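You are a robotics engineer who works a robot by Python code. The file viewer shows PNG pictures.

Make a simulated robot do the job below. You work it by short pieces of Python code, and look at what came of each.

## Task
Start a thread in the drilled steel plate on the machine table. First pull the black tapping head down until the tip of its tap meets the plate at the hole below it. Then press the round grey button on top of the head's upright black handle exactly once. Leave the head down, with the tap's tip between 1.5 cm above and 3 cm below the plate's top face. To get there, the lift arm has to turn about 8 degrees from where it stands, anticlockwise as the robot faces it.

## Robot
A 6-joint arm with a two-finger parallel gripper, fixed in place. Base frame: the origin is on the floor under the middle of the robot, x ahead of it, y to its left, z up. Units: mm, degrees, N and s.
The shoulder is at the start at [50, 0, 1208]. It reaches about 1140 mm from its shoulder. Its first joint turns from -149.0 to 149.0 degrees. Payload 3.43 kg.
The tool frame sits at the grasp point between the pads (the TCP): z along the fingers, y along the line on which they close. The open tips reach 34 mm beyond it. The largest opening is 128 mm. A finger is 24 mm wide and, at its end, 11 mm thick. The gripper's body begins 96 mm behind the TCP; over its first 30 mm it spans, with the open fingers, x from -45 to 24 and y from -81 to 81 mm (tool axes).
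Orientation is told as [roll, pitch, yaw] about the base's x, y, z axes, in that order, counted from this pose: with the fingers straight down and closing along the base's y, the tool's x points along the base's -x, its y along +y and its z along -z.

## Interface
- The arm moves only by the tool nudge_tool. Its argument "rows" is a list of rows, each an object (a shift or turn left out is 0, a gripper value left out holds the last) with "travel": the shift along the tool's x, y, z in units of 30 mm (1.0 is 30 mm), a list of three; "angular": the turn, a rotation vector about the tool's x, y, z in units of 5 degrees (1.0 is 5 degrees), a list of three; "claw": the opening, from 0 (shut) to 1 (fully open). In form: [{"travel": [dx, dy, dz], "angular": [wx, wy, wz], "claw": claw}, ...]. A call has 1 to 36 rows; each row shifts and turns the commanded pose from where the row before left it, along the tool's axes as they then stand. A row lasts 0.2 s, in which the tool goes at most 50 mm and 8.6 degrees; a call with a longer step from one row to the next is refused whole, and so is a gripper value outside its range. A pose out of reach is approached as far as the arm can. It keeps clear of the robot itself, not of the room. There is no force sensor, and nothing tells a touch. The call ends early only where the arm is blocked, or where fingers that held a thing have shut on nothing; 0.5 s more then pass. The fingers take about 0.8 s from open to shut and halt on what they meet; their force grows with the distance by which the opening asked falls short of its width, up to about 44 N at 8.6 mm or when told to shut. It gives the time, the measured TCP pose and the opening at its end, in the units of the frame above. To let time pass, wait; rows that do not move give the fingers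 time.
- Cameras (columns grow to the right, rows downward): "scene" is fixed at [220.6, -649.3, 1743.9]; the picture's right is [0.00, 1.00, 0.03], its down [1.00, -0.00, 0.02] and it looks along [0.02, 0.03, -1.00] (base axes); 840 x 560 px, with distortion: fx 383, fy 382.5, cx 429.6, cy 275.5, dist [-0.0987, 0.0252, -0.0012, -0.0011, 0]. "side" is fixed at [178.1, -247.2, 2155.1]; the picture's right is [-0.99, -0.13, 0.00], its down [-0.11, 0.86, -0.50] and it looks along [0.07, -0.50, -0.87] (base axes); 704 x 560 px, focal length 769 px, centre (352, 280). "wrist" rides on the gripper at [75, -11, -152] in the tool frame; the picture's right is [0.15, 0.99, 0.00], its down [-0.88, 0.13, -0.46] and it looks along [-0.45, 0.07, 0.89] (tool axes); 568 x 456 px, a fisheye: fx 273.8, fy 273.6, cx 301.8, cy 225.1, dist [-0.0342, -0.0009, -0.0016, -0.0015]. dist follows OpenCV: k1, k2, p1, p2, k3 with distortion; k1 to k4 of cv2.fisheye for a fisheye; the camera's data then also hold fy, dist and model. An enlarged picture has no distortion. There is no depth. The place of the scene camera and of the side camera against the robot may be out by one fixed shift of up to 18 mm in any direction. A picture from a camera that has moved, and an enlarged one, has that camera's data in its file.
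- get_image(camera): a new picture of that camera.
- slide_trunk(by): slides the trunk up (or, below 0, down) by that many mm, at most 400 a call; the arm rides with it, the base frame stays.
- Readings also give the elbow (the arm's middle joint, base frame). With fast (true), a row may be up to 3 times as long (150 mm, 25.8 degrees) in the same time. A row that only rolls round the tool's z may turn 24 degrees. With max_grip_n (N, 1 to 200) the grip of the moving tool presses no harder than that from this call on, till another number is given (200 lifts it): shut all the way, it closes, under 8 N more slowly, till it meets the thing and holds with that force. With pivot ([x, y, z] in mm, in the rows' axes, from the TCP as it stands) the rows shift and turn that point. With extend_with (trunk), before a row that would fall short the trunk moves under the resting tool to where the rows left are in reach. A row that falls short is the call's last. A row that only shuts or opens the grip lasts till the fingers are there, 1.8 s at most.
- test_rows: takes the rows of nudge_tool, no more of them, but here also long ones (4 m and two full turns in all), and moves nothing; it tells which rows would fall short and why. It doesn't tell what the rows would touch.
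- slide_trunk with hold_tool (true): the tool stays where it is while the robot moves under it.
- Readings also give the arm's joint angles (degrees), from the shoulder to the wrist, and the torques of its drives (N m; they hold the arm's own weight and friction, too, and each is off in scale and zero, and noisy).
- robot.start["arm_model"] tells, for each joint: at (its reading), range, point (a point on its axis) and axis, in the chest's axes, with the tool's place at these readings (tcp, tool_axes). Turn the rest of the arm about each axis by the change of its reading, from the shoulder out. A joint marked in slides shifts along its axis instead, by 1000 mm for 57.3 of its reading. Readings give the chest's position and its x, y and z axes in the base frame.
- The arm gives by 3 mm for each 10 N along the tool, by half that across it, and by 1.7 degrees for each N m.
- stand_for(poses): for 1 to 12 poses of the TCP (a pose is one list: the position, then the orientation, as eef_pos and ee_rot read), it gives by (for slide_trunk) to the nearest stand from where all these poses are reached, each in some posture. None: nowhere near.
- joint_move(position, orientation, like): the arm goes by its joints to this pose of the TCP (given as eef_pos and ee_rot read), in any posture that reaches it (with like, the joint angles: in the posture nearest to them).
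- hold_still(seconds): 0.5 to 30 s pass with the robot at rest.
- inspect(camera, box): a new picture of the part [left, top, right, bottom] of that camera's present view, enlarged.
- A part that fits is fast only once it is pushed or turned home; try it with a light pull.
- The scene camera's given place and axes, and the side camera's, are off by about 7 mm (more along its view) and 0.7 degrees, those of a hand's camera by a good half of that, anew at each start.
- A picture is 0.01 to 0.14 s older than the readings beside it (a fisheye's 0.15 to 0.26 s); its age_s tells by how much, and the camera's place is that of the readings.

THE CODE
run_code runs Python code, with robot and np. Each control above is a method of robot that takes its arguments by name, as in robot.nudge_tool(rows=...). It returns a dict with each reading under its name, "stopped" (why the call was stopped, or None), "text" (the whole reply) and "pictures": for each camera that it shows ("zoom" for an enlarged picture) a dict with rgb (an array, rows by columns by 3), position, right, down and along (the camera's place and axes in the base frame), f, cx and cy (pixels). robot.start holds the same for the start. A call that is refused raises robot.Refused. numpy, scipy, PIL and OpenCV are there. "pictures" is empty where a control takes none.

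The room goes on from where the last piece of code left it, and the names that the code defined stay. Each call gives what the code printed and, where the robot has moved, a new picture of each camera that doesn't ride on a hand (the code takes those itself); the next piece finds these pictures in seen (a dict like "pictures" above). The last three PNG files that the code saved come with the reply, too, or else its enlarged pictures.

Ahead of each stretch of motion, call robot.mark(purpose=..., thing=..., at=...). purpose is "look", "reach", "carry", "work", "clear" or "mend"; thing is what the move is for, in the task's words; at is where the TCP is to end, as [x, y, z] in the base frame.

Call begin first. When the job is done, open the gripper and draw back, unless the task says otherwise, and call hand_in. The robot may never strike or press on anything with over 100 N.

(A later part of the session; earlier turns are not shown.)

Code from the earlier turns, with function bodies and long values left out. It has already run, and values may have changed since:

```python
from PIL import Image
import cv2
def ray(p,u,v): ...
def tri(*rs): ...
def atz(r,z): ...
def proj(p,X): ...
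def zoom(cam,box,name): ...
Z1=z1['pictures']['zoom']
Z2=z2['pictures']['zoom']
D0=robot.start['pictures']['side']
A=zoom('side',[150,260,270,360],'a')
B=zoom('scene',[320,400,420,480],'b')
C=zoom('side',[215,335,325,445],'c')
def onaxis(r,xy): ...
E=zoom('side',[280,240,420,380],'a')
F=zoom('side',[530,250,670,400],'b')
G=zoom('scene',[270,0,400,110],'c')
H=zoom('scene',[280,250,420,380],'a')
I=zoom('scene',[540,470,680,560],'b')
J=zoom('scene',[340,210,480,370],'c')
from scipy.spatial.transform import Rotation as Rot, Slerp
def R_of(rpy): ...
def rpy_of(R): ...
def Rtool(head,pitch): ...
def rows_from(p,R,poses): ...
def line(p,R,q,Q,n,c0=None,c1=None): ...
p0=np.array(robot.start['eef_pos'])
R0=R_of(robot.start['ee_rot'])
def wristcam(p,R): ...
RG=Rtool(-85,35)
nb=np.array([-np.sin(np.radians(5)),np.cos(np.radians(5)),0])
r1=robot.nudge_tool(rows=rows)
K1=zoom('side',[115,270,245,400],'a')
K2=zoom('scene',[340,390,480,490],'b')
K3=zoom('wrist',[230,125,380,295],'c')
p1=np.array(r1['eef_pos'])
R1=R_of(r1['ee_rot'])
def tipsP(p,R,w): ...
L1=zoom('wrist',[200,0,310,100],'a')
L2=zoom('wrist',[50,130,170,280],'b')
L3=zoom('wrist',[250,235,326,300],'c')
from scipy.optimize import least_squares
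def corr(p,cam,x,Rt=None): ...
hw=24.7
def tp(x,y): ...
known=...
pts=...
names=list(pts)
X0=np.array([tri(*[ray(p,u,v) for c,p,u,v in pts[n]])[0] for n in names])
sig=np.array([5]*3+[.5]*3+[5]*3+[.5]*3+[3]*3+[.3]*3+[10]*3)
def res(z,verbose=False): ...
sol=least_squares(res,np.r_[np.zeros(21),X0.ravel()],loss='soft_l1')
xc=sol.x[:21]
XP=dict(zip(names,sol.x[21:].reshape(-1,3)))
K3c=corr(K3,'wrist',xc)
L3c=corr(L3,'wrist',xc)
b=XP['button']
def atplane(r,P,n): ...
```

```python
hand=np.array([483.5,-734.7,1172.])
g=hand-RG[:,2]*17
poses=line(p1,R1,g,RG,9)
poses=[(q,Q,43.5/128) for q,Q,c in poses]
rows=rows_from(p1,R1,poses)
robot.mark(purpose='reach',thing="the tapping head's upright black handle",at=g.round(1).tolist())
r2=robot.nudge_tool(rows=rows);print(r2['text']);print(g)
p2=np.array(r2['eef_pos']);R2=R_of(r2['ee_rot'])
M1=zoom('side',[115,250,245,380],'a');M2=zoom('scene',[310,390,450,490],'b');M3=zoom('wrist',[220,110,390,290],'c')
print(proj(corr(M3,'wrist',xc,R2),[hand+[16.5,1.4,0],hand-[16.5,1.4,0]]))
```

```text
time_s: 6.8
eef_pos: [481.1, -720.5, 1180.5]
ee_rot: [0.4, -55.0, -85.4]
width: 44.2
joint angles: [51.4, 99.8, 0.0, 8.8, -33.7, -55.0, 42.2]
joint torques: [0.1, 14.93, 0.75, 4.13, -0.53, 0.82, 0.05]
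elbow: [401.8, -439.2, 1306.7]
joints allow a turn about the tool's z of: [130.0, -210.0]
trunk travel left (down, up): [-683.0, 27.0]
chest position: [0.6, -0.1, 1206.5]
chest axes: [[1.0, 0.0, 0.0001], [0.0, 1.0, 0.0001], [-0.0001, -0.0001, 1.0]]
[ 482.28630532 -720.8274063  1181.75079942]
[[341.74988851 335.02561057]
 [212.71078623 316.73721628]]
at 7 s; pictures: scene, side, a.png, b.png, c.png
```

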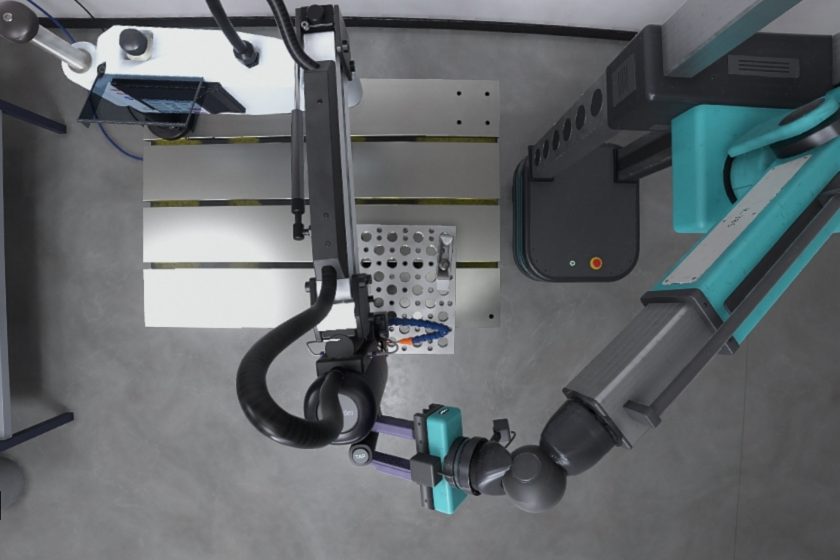

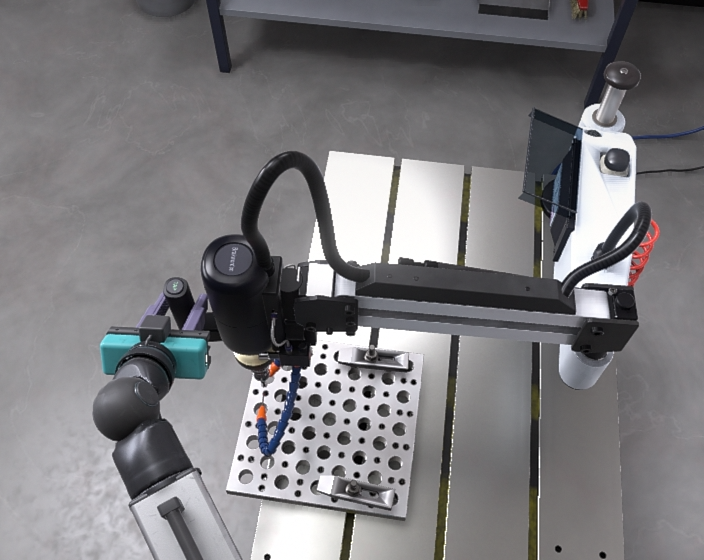

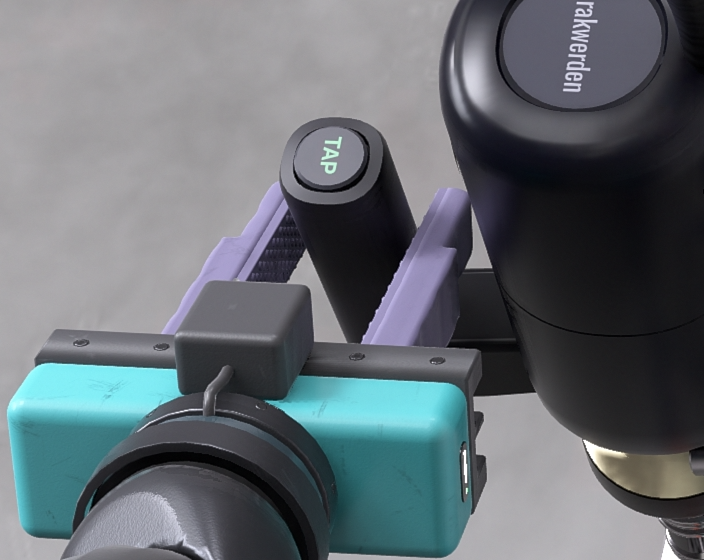

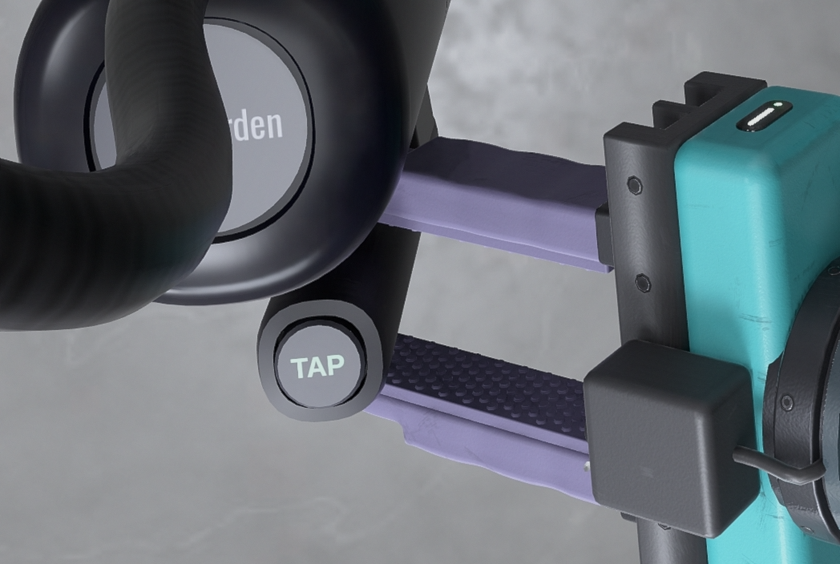

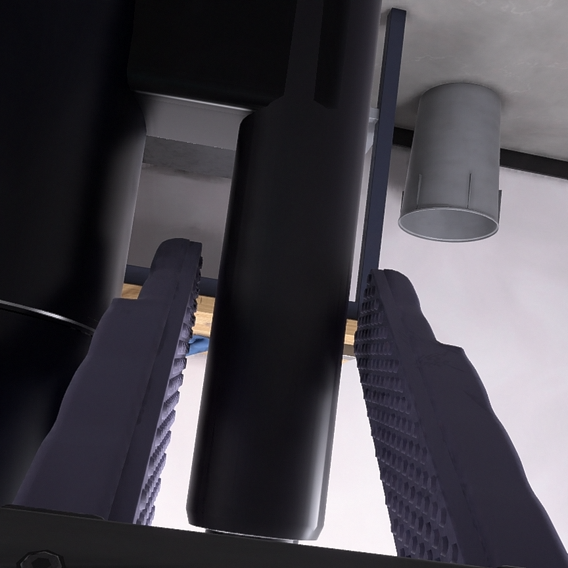

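```python
ua=np.array([np.cos(np.radians(5.2)),np.sin(np.radians(5.2)),0]);LA=340.7;a0=np.radians(5.4)
def arc(d):
    a=np.arcsin(np.sin(a0)-d/LA);return ua*LA*(np.cos(a)-np.cos(a0))-np.array([0,0,d])
pg=p2+ua*0.7
r3=robot.nudge_tool(rows=rows_from(p2,R2,[(pg,R2,0)])+[{'claw':0}]*3);print(r3['text'])
assert 27<r3['width']<37
n=10;ds=[35*(0.5-0.5*np.cos(np.pi*i/n)) for i in range(1,n+1)]
robot.mark(purpose='work',thing='the black tapping head',at=(pg+arc(35)).round(1).tolist())
r4=robot.nudge_tool(rows=rows_from(pg,R2,[(pg+arc(d),R2,0) for d in ds]));print(r4['text']);print(pg+arc(35))
N1=zoom('side',[115,250,245,380],'a');N2=zoom('scene',[310,390,450,490],'b');N3=zoom('side',[215,335,325,445],'c')
```

```text
time_s: 8.2
eef_pos: [481.4, -721.0, 1180.5]
ee_rot: [-0.2, -55.0, -85.1]
width: 33.9
joint angles: [51.3, 99.8, 0.0, 8.9, -34.1, -55.2, 42.1]
joint torques: [-1.89, 16.67, 0.96, 6.07, -0.69, 1.58, 0.05]
elbow: [403.6, -443.0, 1305.7]
joints allow a turn about the tool's z of: [130.0, -210.0]
trunk travel left (down, up): [-683.0, 27.0]
chest position: [0.5, -0.3, 1206.4]
chest axes: [[1.0, 0.0, 0.0002], [0.0, 1.0, 0.0002], [-0.0002, -0.0002, 1.0]]
time_s: 10.4
eef_pos: [483.2, -719.0, 1151.3]
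ee_rot: [-0.3, -55.2, -85.3]
width: 33.9
joint angles: [51.1, 97.2, 0.0, 8.6, -35.4, -53.0, 44.3]
joint torques: [-2.5, 11.51, 0.9, 3.34, 0.35, 0.39, 0.08]
elbow: [405.4, -439.2, 1280.8]
joints allow a turn about the tool's z of: [120.0, -210.0]
trunk travel left (down, up): [-683.0, 27.0]
chest position: [-1.0, -0.4, 1207.1]
chest axes: [[1.0, 0.0, 0.0006], [0.0, 1.0, -0.0003], [-0.0006, 0.0003, 1.0]]
[ 483.29032492 -720.30066482 1145.5       ]
at 10 s; pictures: scene, side, a.png, b.png, c.png
```

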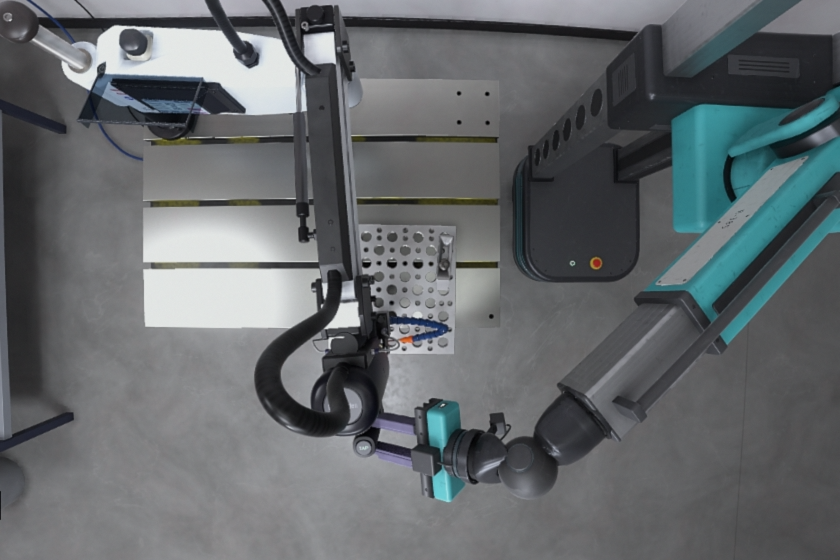

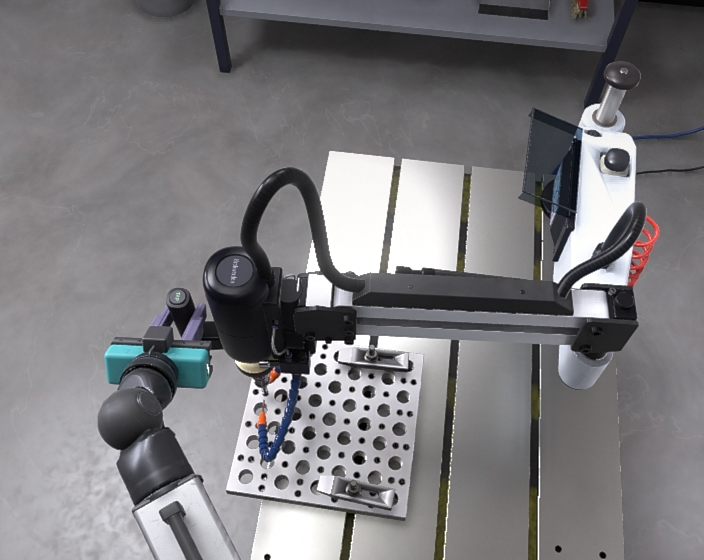

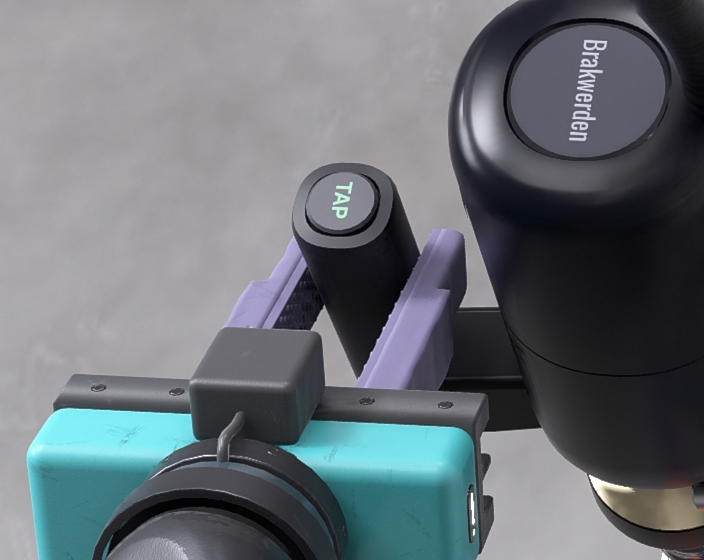

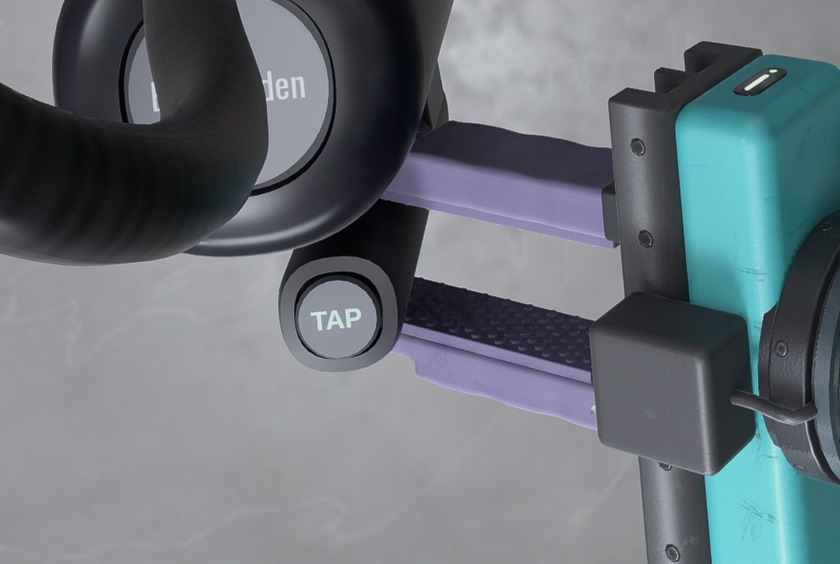

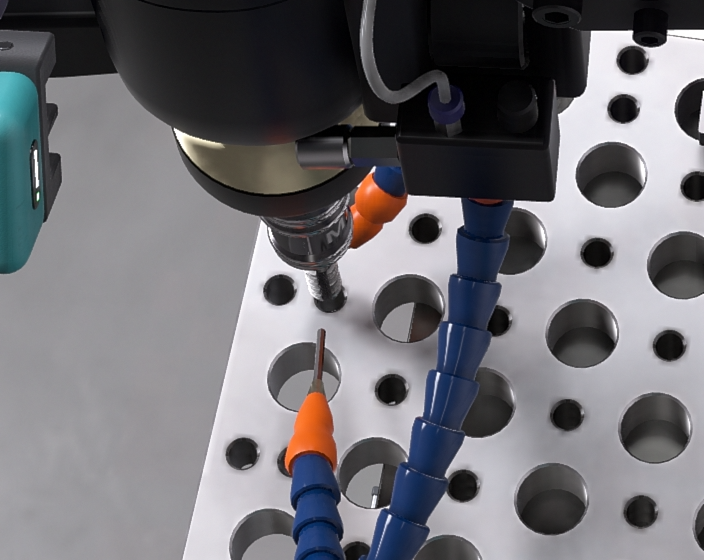

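```python
def tri2(a,ua_,b,ub): return tri(ray(corr(a,'side',xc),*ua_),ray(corr(b,'scene',xc),*ub))
print(tri2(M1,(331,156),M2,(318,366)),tri2(N1,(341,201),N2,(336,319)))
O1=zoom('side',[245,368,290,408],'a')
Oc=corr(O1,'side',xc)
for dz in(0,5,10,15,20):print(dz,proj(Oc,XP['Phole']+[0,0,dz]))
W2=robot.get_image(camera='wrist')['pictures']['wrist'];Image.fromarray(W2['rgb']).resize((1136,912),Image.LANCZOS).save('w1.png')
```

```text
(array([ 483. , -734.7, 1225.4]), [0.3, 0.3]) (array([ 485.5, -734.4, 1195.4]), [0.2, 0.2])
0 [[326.90840807 352.72319143]]
5 [[323.36725442 338.35055541]]
10 [[319.80407422 323.88851928]]
15 [[316.21866132 309.3362463 ]]
20 [[312.61080698 294.69288927]]
at 10 s; pictures: a.png, w1.png
```

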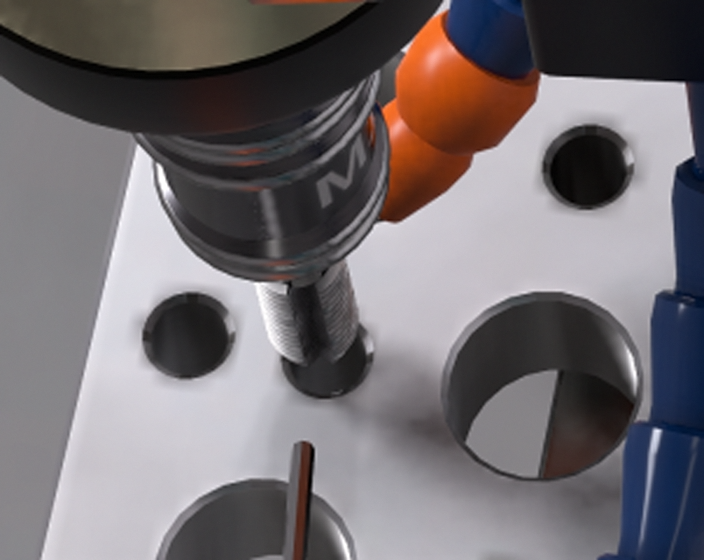

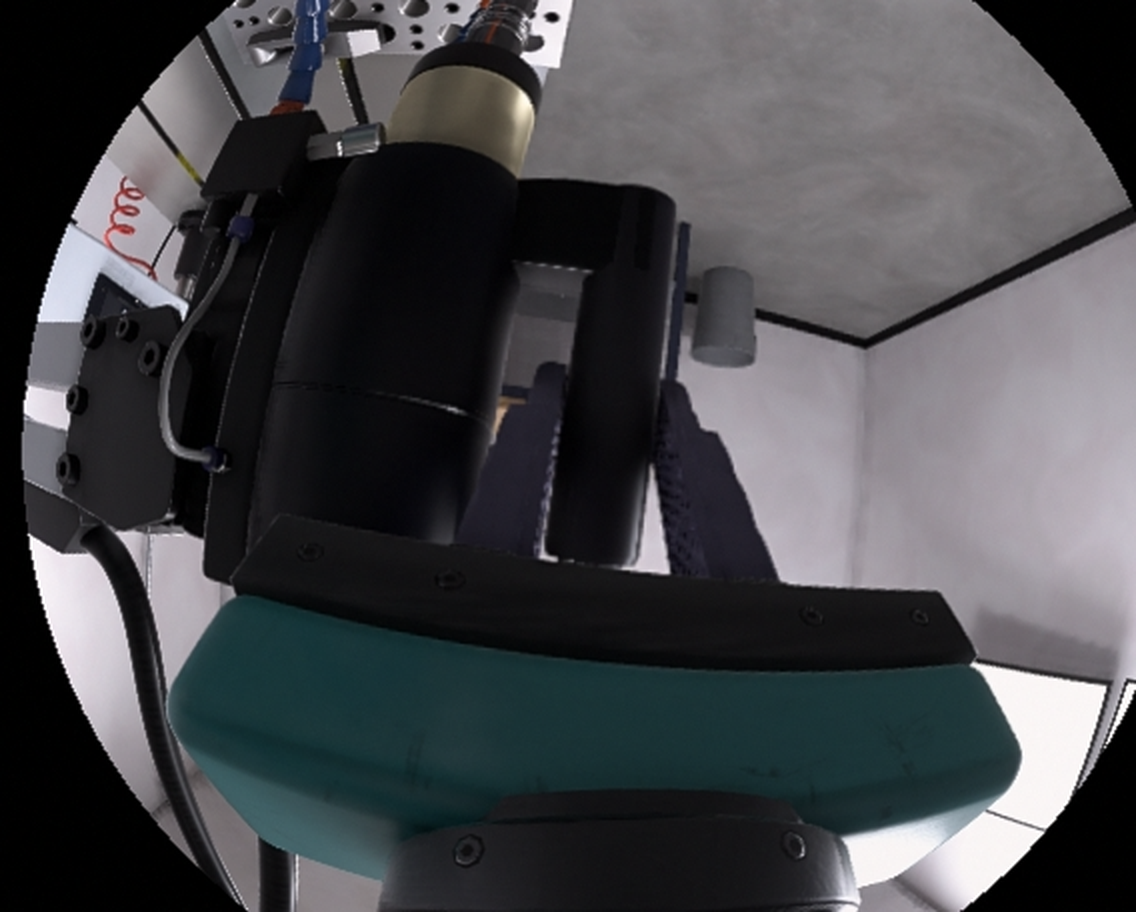

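```python
n=6;ds=[35+13*(0.5-0.5*np.cos(np.pi*i/n)) for i in range(1,n+1)]
robot.mark(purpose='work',thing='the black tapping head',at=(pg+arc(48)).round(1).tolist())
r5=robot.nudge_tool(rows=rows_from(pg+arc(35),R2,[(pg+arc(d),R2,0) for d in ds]));print(r5['text']);print(pg+arc(48))
N1=zoom('side',[115,250,245,380],'a');N2=zoom('scene',[310,390,450,490],'b');O2=zoom('side',[245,368,290,408],'c')
```

```text
time_s: 11.7
eef_pos: [482.4, -717.4, 1140.6]
ee_rot: [-0.2, -55.3, -85.3]
width: 33.9
joint angles: [51.1, 96.1, 0.0, 8.6, -35.9, -52.1, 45.1]
joint torques: [-1.87, 8.25, 0.96, 3.1, 0.68, -0.54, 0.04]
elbow: [405.8, -442.1, 1269.4]
joints allow a turn about the tool's z of: [120.0, -210.0]
trunk travel left (down, up): [-683.0, 27.0]
chest position: [-1.2, 0.1, 1207.2]
chest axes: [[1.0, 0.0, 0.0008], [0.0, 1.0, -0.0007], [-0.0008, 0.0007, 1.0]]
[ 482.93150739 -720.33331977 1132.5       ]
at 12 s; pictures: scene, side, a.png, b.png, c.png
```

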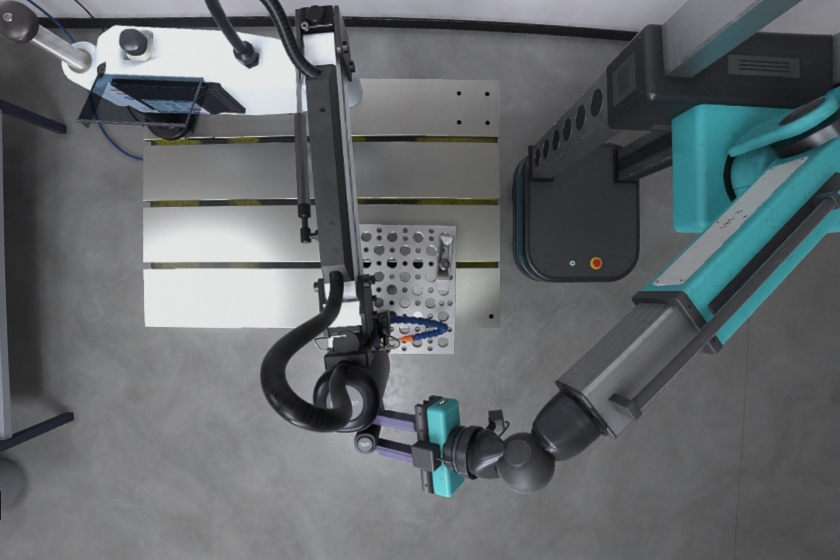

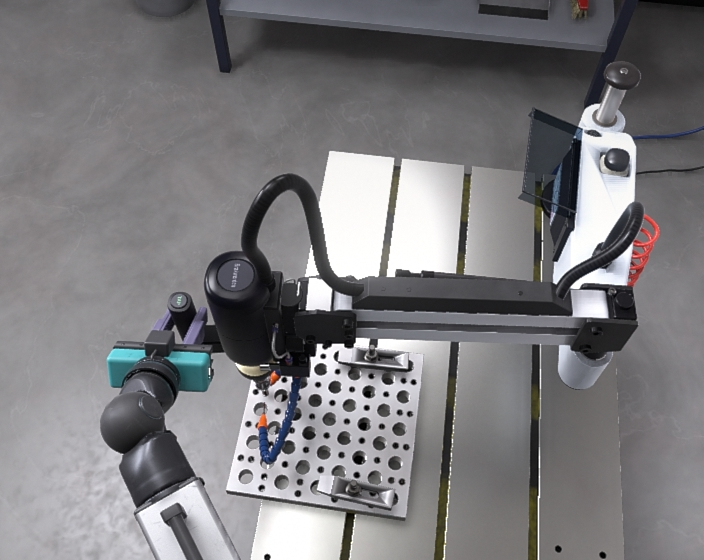

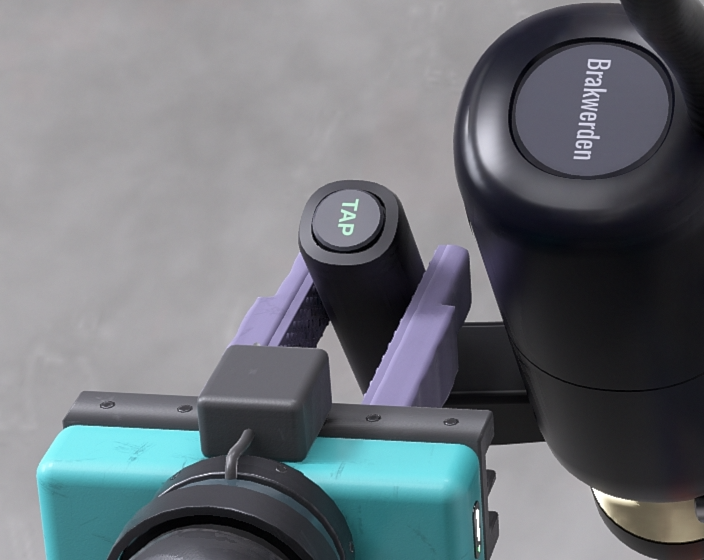

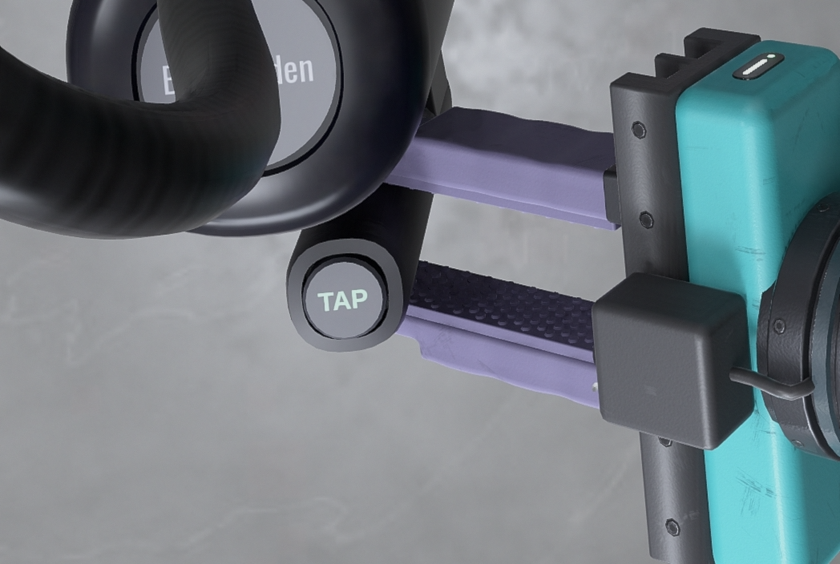

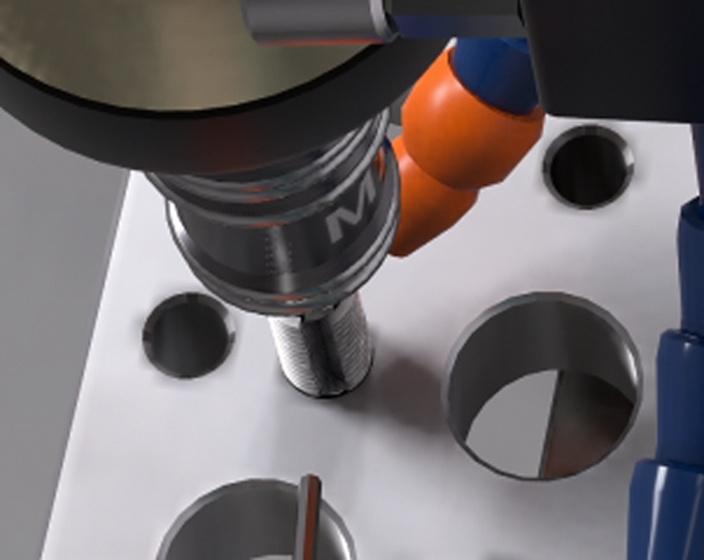

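```python
bb=tri2(N1,(347,218),N2,(343,300));print(bb, 1225.4-bb[0][2], np.degrees(a0-np.arcsin(np.sin(a0)-(1225.4-bb[0][2])/LA)))
N2c=corr(N2,'scene',xc)
for uv in[(305,300),(381,300),(343,262),(343,338)]:print(atz(ray(N2c,*uv),bb[0][2]))
Q1=zoom('wrist',[250,235,340,305],'a')
Q2=zoom('wrist',[255,165,365,245],'b')
```

```text
(array([ 485.5, -734.1, 1184.4]), [0.2, 0.2]) 41.0 6.903164608170809
[ 485.6 -744.7 1184.4]
[ 485.9 -723.6 1184.4]
[ 475.1 -734.1 1184.4]
[ 496.4 -734.2 1184.4]
at 12 s; pictures: a.png, b.png
```

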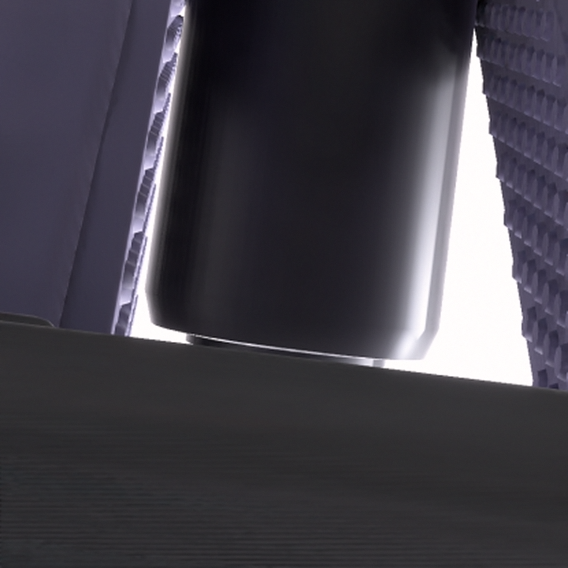

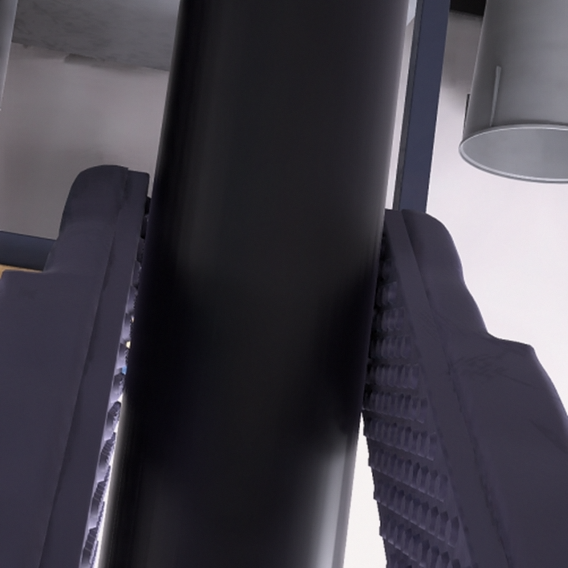

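```python
pc=pg+arc(48)
btn=np.array([485.3,-734.2,1184.4])
edge=np.array([12,0,34.])
hover=btn+[0,0,12]-R2@edge
robot.mark(purpose='clear',thing="the tapping head's upright black handle",at=(pc+[0,0,5]).round(1).tolist())
r6=robot.nudge_tool(rows=rows_from(pc,R2,[(pc+[0,0,5],R2,0)])+[{'claw':44/128}]);print(r6['text'])
pc=pc+[0,0,5];print(pc,hover)
N1=zoom('side',[115,250,245,380],'a');N2=zoom('scene',[310,390,450,490],'b');O2=zoom('side',[245,368,290,408],'c')
```

```text
time_s: 12.9
eef_pos: [484.3, -720.9, 1138.6]
ee_rot: [-0.1, -55.0, -85.3]
width: 44.1
joint angles: [51.2, 96.2, 0.0, 8.6, -35.7, -52.2, 44.9]
joint torques: [-0.44, 15.45, 1.05, 3.27, -0.51, 0.6, -0.01]
elbow: [407.1, -442.0, 1268.2]
joints allow a turn about the tool's z of: [120.0, -210.0]
trunk travel left (down, up): [-683.0, 27.0]
chest position: [0.0, 0.5, 1207.9]
chest axes: [[1.0, 0.0, 0.0001], [0.0, 1.0, 0.0], [-0.0001, 0.0, 1.0]]
[ 482.93150739 -720.33331977 1137.5       ] [ 483.38182488 -713.31900179 1225.73094813]
at 13 s; pictures: scene, side, a.png, b.png, c.png
```

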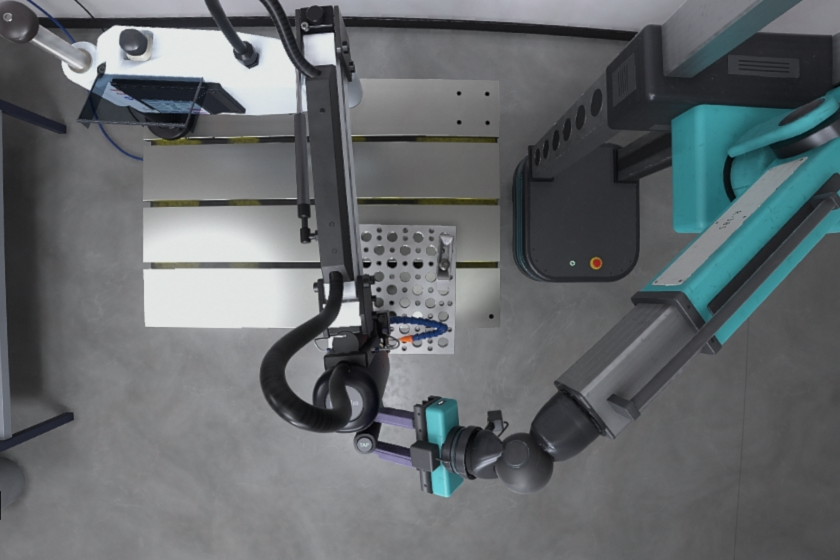

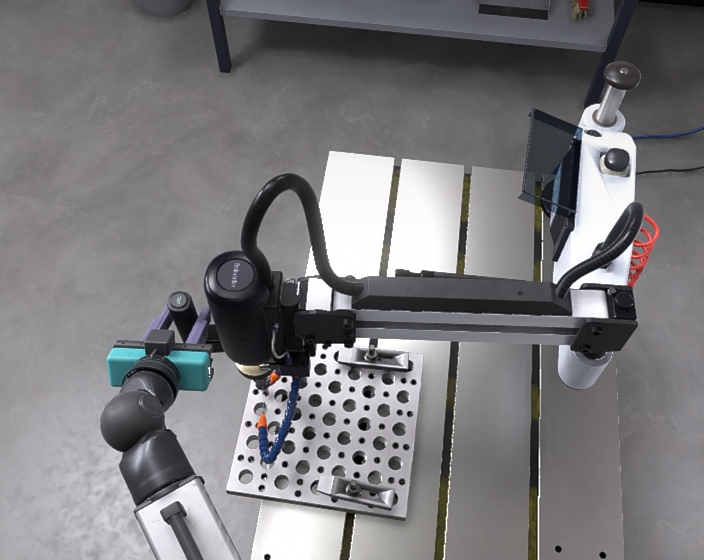

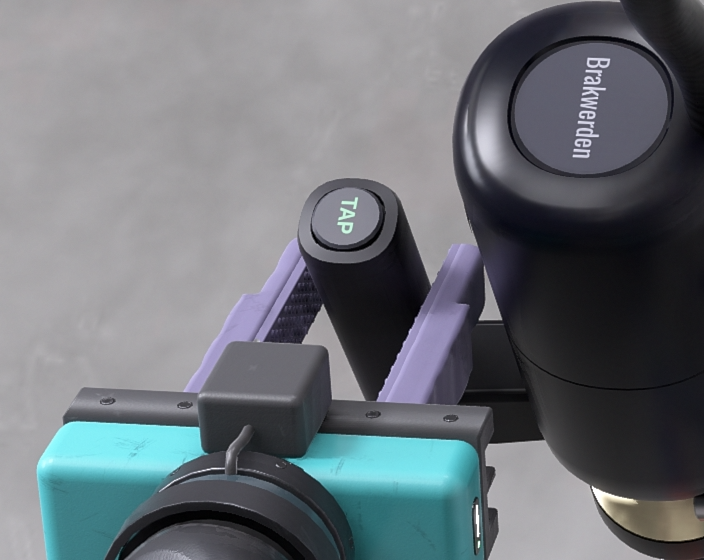

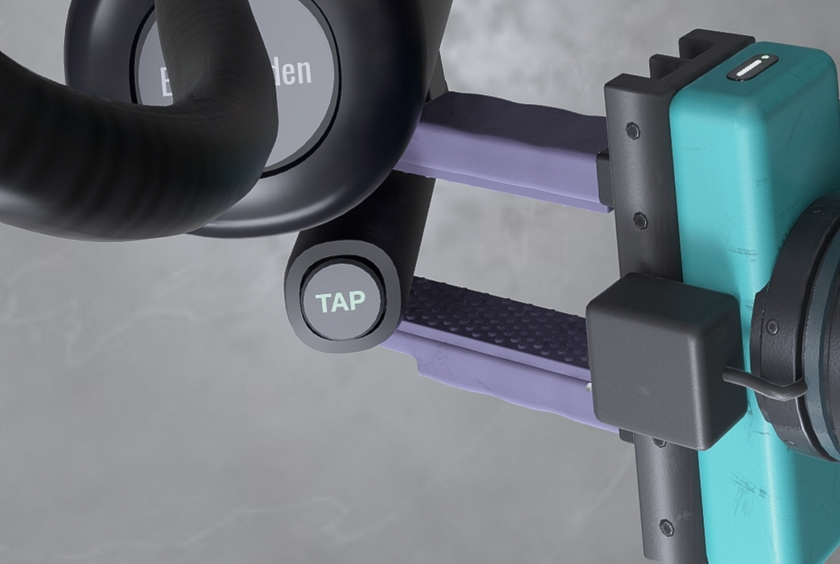

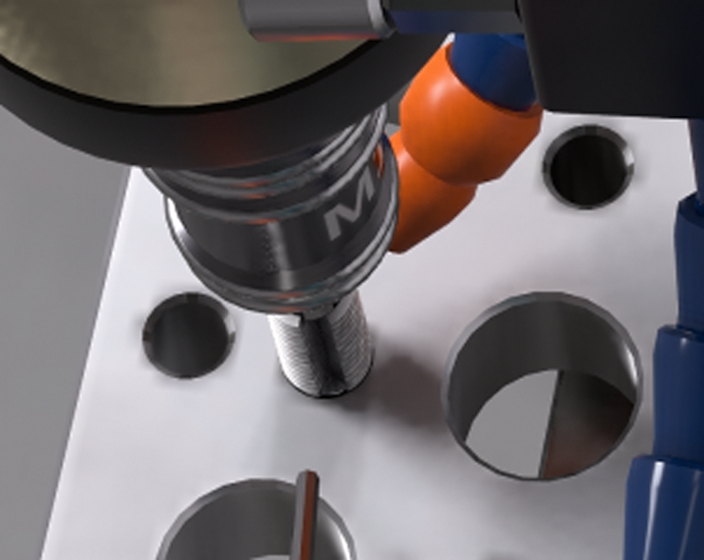

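```python
btn=tri2(N1,(346.5,216.5),N2,(341,301.5))[0];print(btn)
hover=btn+[0,0,13]-R2@edge
n=8;poses=line(pc,R2,hover,R2,n)
poses=[(q+nb*5*np.sin(np.pi*(i+1)/n),Q,44/128 if i<n-2 else 0) for i,(q,Q,c) in enumerate(poses)]
print([round(q[2]+(R2@edge)[2]-btn[2],1) for q,_,_ in poses])
robot.mark(purpose='reach',thing='the round grey button on top of the handle',at=hover.round(1).tolist())
r7=robot.nudge_tool(rows=rows_from(pc,R2,poses)+[{'claw':0}]);print(r7['text']);print(hover)
pc=hover.copy();p7=np.array(r7['eef_pos']);R7=R_of(r7['ee_rot'])
N1=zoom('side',[115,250,245,380],'a');N2=zoom('scene',[310,390,450,490],'b');N3=zoom('wrist',[255,135,365,235],'c')
print(proj(corr(N3,'wrist',xc,R7),[btn,p7+R7@edge]),p7+R7@edge)
```

```text
[ 485.8 -734.6 1184.5]
[np.float64(-72.9), np.float64(-63.2), np.float64(-48.8), np.float64(-31.7), np.float64(-14.6), np.float64(-0.1), np.float64(9.6), np.float64(13.0)]
time_s: 14.9
eef_pos: [484.2, -712.0, 1228.8]
ee_rot: [-0.1, -54.8, -85.3]
width: 0.0
joint angles: [50.8, 103.8, 0.0, 9.2, -32.8, -58.9, 40.0]
joint torques: [0.29, 14.99, 0.89, 5.56, -0.49, 0.67, -0.01]
elbow: [408.0, -437.6, 1346.2]
joints allow a turn about the tool's z of: [130.0, -210.0]
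trunk travel left (down, up): [-683.0, 27.0]
chest position: [0.0, 0.5, 1207.9]
chest axes: [[1.0, 0.0, 0.0001], [0.0, 1.0, 0.0], [-0.0001, 0.0, 1.0]]
[ 483.88182488 -713.71900179 1226.83094813]
[[257.82904857 202.30509497]
 [248.17880824 289.95495608]] [ 485.85056242 -732.80039549 1199.39559232]
at 15 s; pictures: scene, side, a.png, b.png, c.png
```

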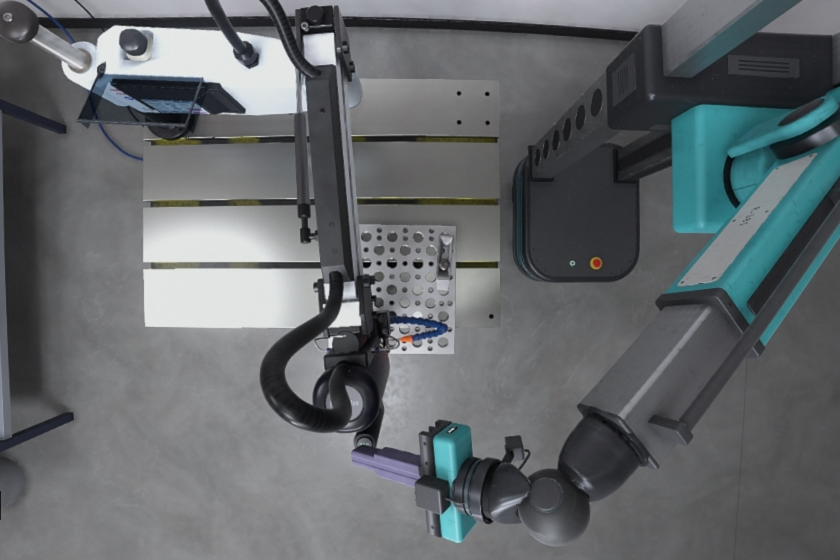

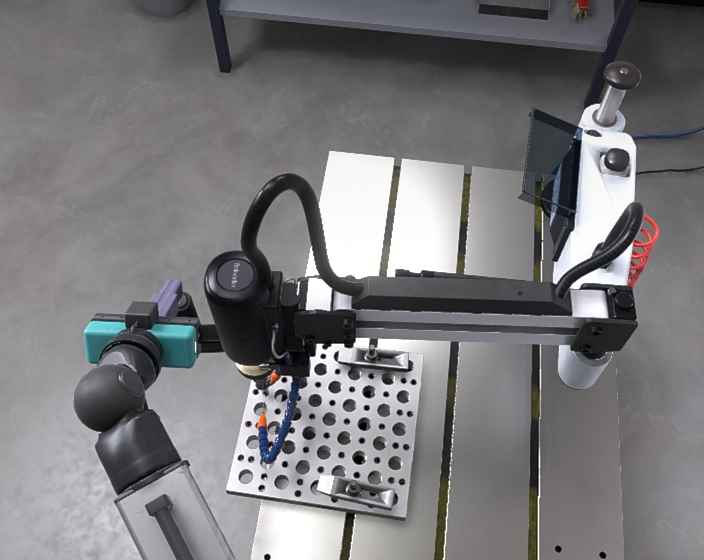

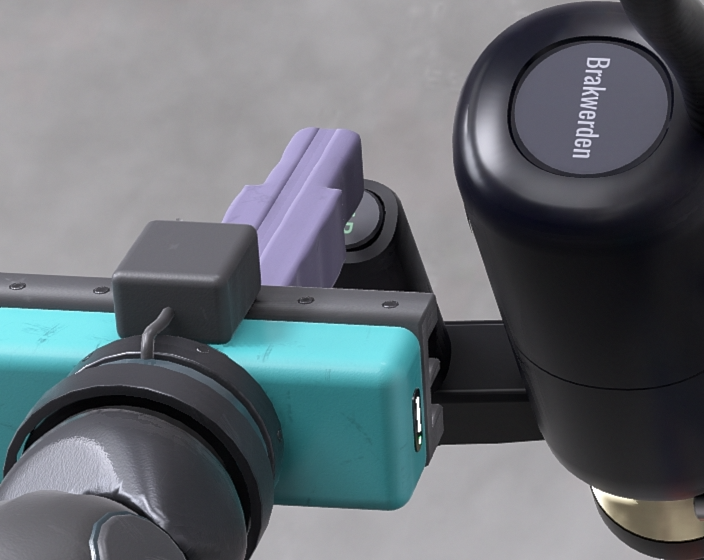

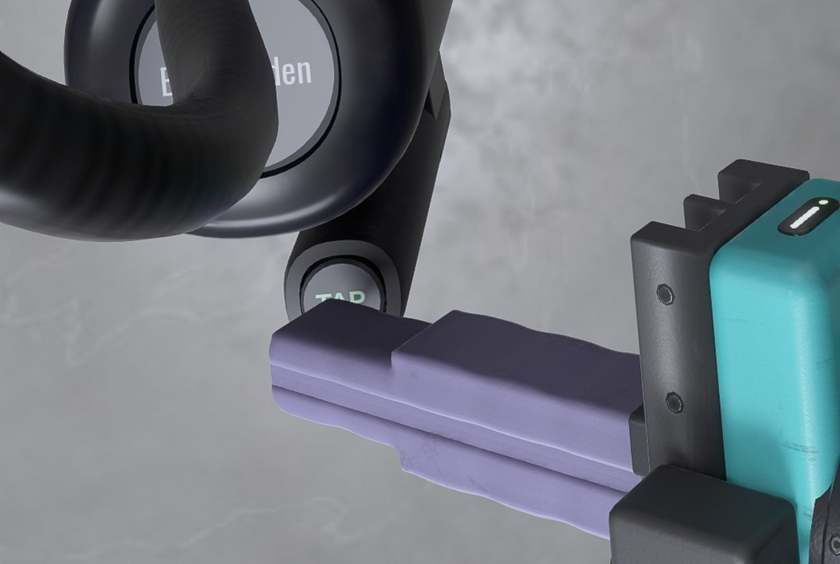

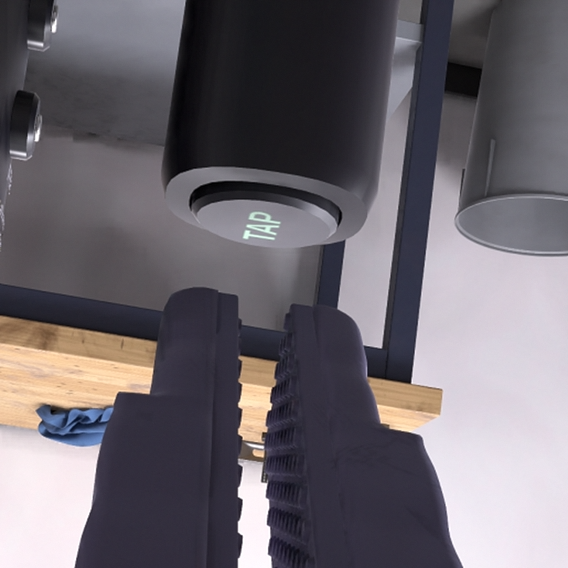

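```python
N3=zoom('wrist',[255,135,365,235],'a');N4=zoom('wrist',[215,100,315,200],'b')
W3=robot.get_image(camera='wrist')['pictures']['wrist'];Image.fromarray(W3['rgb']).resize((1136,912),Image.LANCZOS).save('w1.png')
print(N3['age_s'],N3['position'],proj(corr(N3,'wrist',xc,R7),[btn,p7+R7@edge]))
```

```text
0.226 [ 459.2 -546.  1255.4] [[257.82904857 202.30509497]
 [248.17880824 289.95495608]]
at 15 s; pictures: a.png, b.png, w1.png
```

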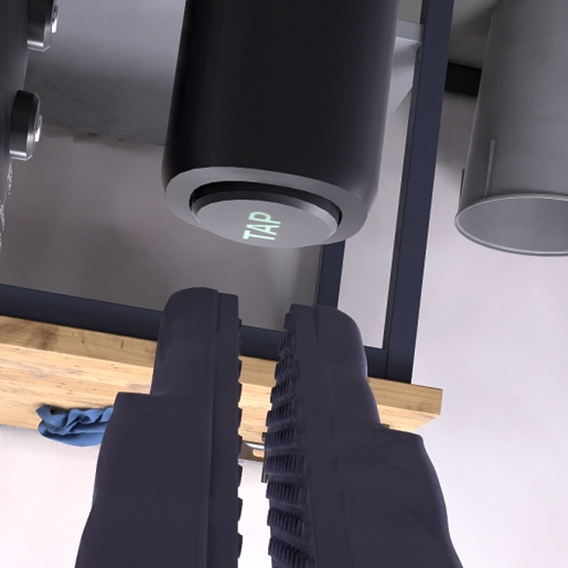

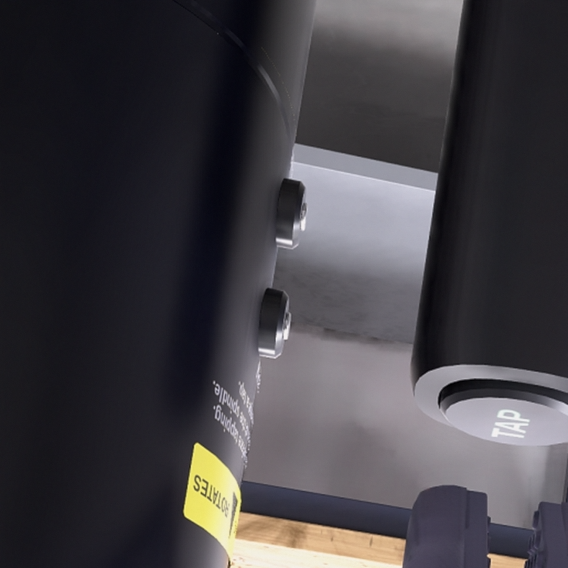

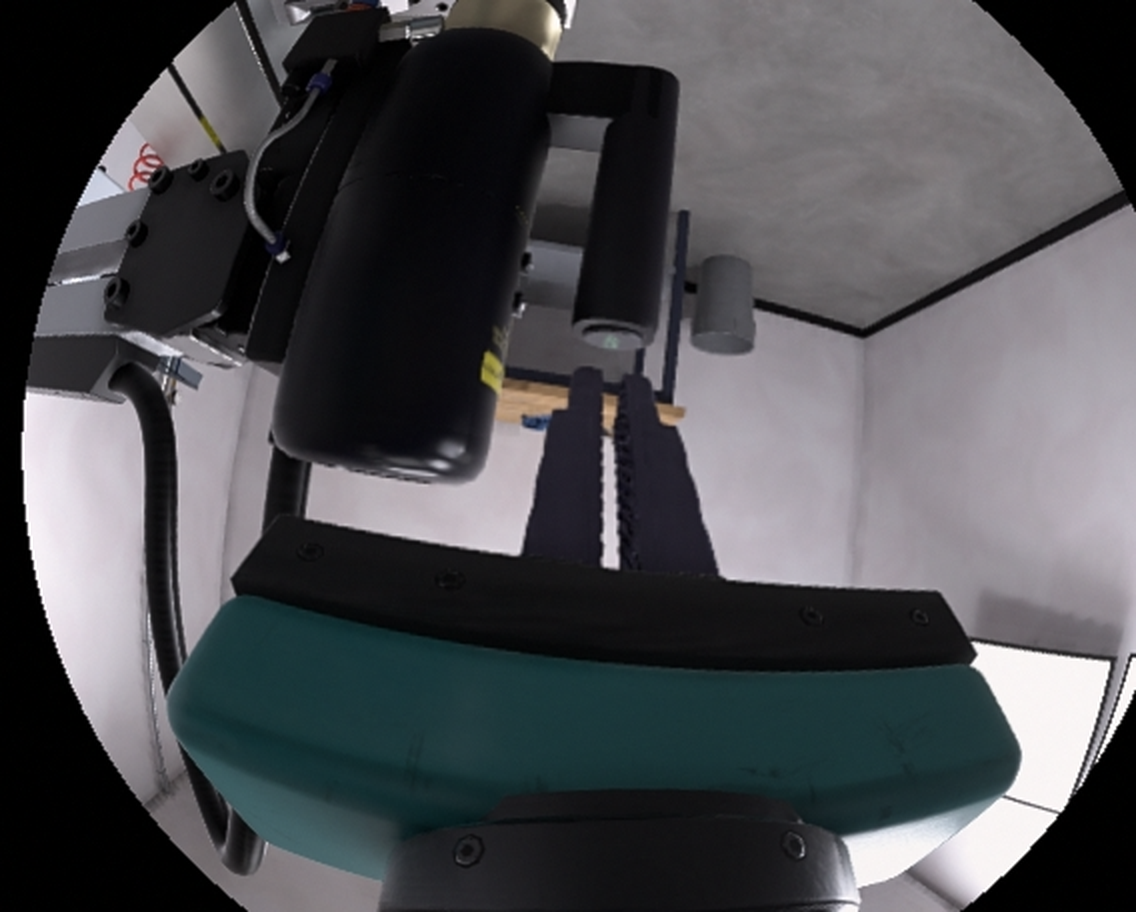

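```python
N4c=corr(N4,'wrist',xc,R7)
print('small buttons',[atplane(ray(N4c,*uv),np.array([399,-751.,0]),nb) for uv in[(306,215),(290,324)]])
def headpic(): return cv2.cvtColor(robot.inspect(camera='side',box=[115,250,245,380])['pictures']['zoom']['rgb'],cv2.COLOR_RGB2GRAY)
T0=headpic()[50:165,560:625]
def headdrop():
    m=cv2.matchTemplate(headpic(),T0,cv2.TM_CCOEFF_NORMED);_,s,_,l=cv2.minMaxLoc(m);return round((l[1]-50)/1.7,1),round(s,2)
pp=pc+np.array([0,-1.5,-23])
poses=[(pc+(pp-pc)*s,R2,0) for s in(0.12,0.32,0.5,0.63,0.74,0.84,0.93,1)]
robot.mark(purpose='work',thing='the round grey button on top of the handle',at=pp.round(1).tolist())
r8=robot.nudge_tool(rows=rows_from(pc,R2,poses));print(r8['text']);print(pp);pc=pp.copy()
d1=headdrop()
N3=zoom('wrist',[270,150,345,210],'a');N2=zoom('scene',[335,415,405,465],'b');O3=zoom('side',[245,368,290,408],'c')
d2=headdrop();print(d1,d2)
if d2[0]>10 or abs(d2[0]-d1[0])>1.5:
    print('head feeds by itself: lifting off')
    up=pc+[0,0,30];robot.mark(purpose='clear',thing='the round grey button',at=up.tolist())
    print(robot.nudge_tool(rows=rows_from(pc,R2,line(pc,R2,up,R2,3)))['text']);pc=up
```

```text
small buttons [array([ 450.2, -746.5, 1155. ]), array([ 450.4, -746.5, 1174.1])]
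time_s: 16.7
eef_pos: [483.4, -713.7, 1211.6]
ee_rot: [0.0, -55.7, -85.3]
width: 0.0
joint angles: [50.7, 102.1, 0.0, 8.9, -34.0, -56.9, 41.5]
joint torques: [-1.61, 7.93, 0.7, 3.37, 0.97, -1.27, 0.04]
elbow: [406.7, -436.2, 1329.8]
joints allow a turn about the tool's z of: [130.0, -210.0]
trunk travel left (down, up): [-683.0, 27.0]
chest position: [-1.6, 1.0, 1208.2]
chest axes: [[1.0, 0.0, 0.0008], [0.0, 1.0, -0.0007], [-0.0008, 0.0007, 1.0]]
[ 483.88182488 -715.21900179 1203.83094813]
(0.0, 0.95) (4.7, 0.97)
head feeds by itself: lifting off
time_s: 18.9
eef_pos: [484.2, -713.2, 1236.9]
ee_rot: [-0.1, -54.8, -85.2]
width: 0.0
joint angles: [50.8, 104.4, 0.0, 9.4, -32.6, -59.4, 39.6]
joint torques: [0.22, 15.06, 1.13, 5.97, -0.58, 0.71, -0.02]
elbow: [405.4, -438.0, 1353.0]
joints allow a turn about the tool's z of: [130.0, -210.0]
trunk travel left (down, up): [-683.0, 27.0]
chest position: [-0.5, -0.2, 1207.4]
chest axes: [[1.0, 0.0, 0.0001], [0.0, 1.0, 0.0], [-0.0001, 0.0, 1.0]]
at 19 s; pictures: scene, side, a.png, b.png, c.png
```

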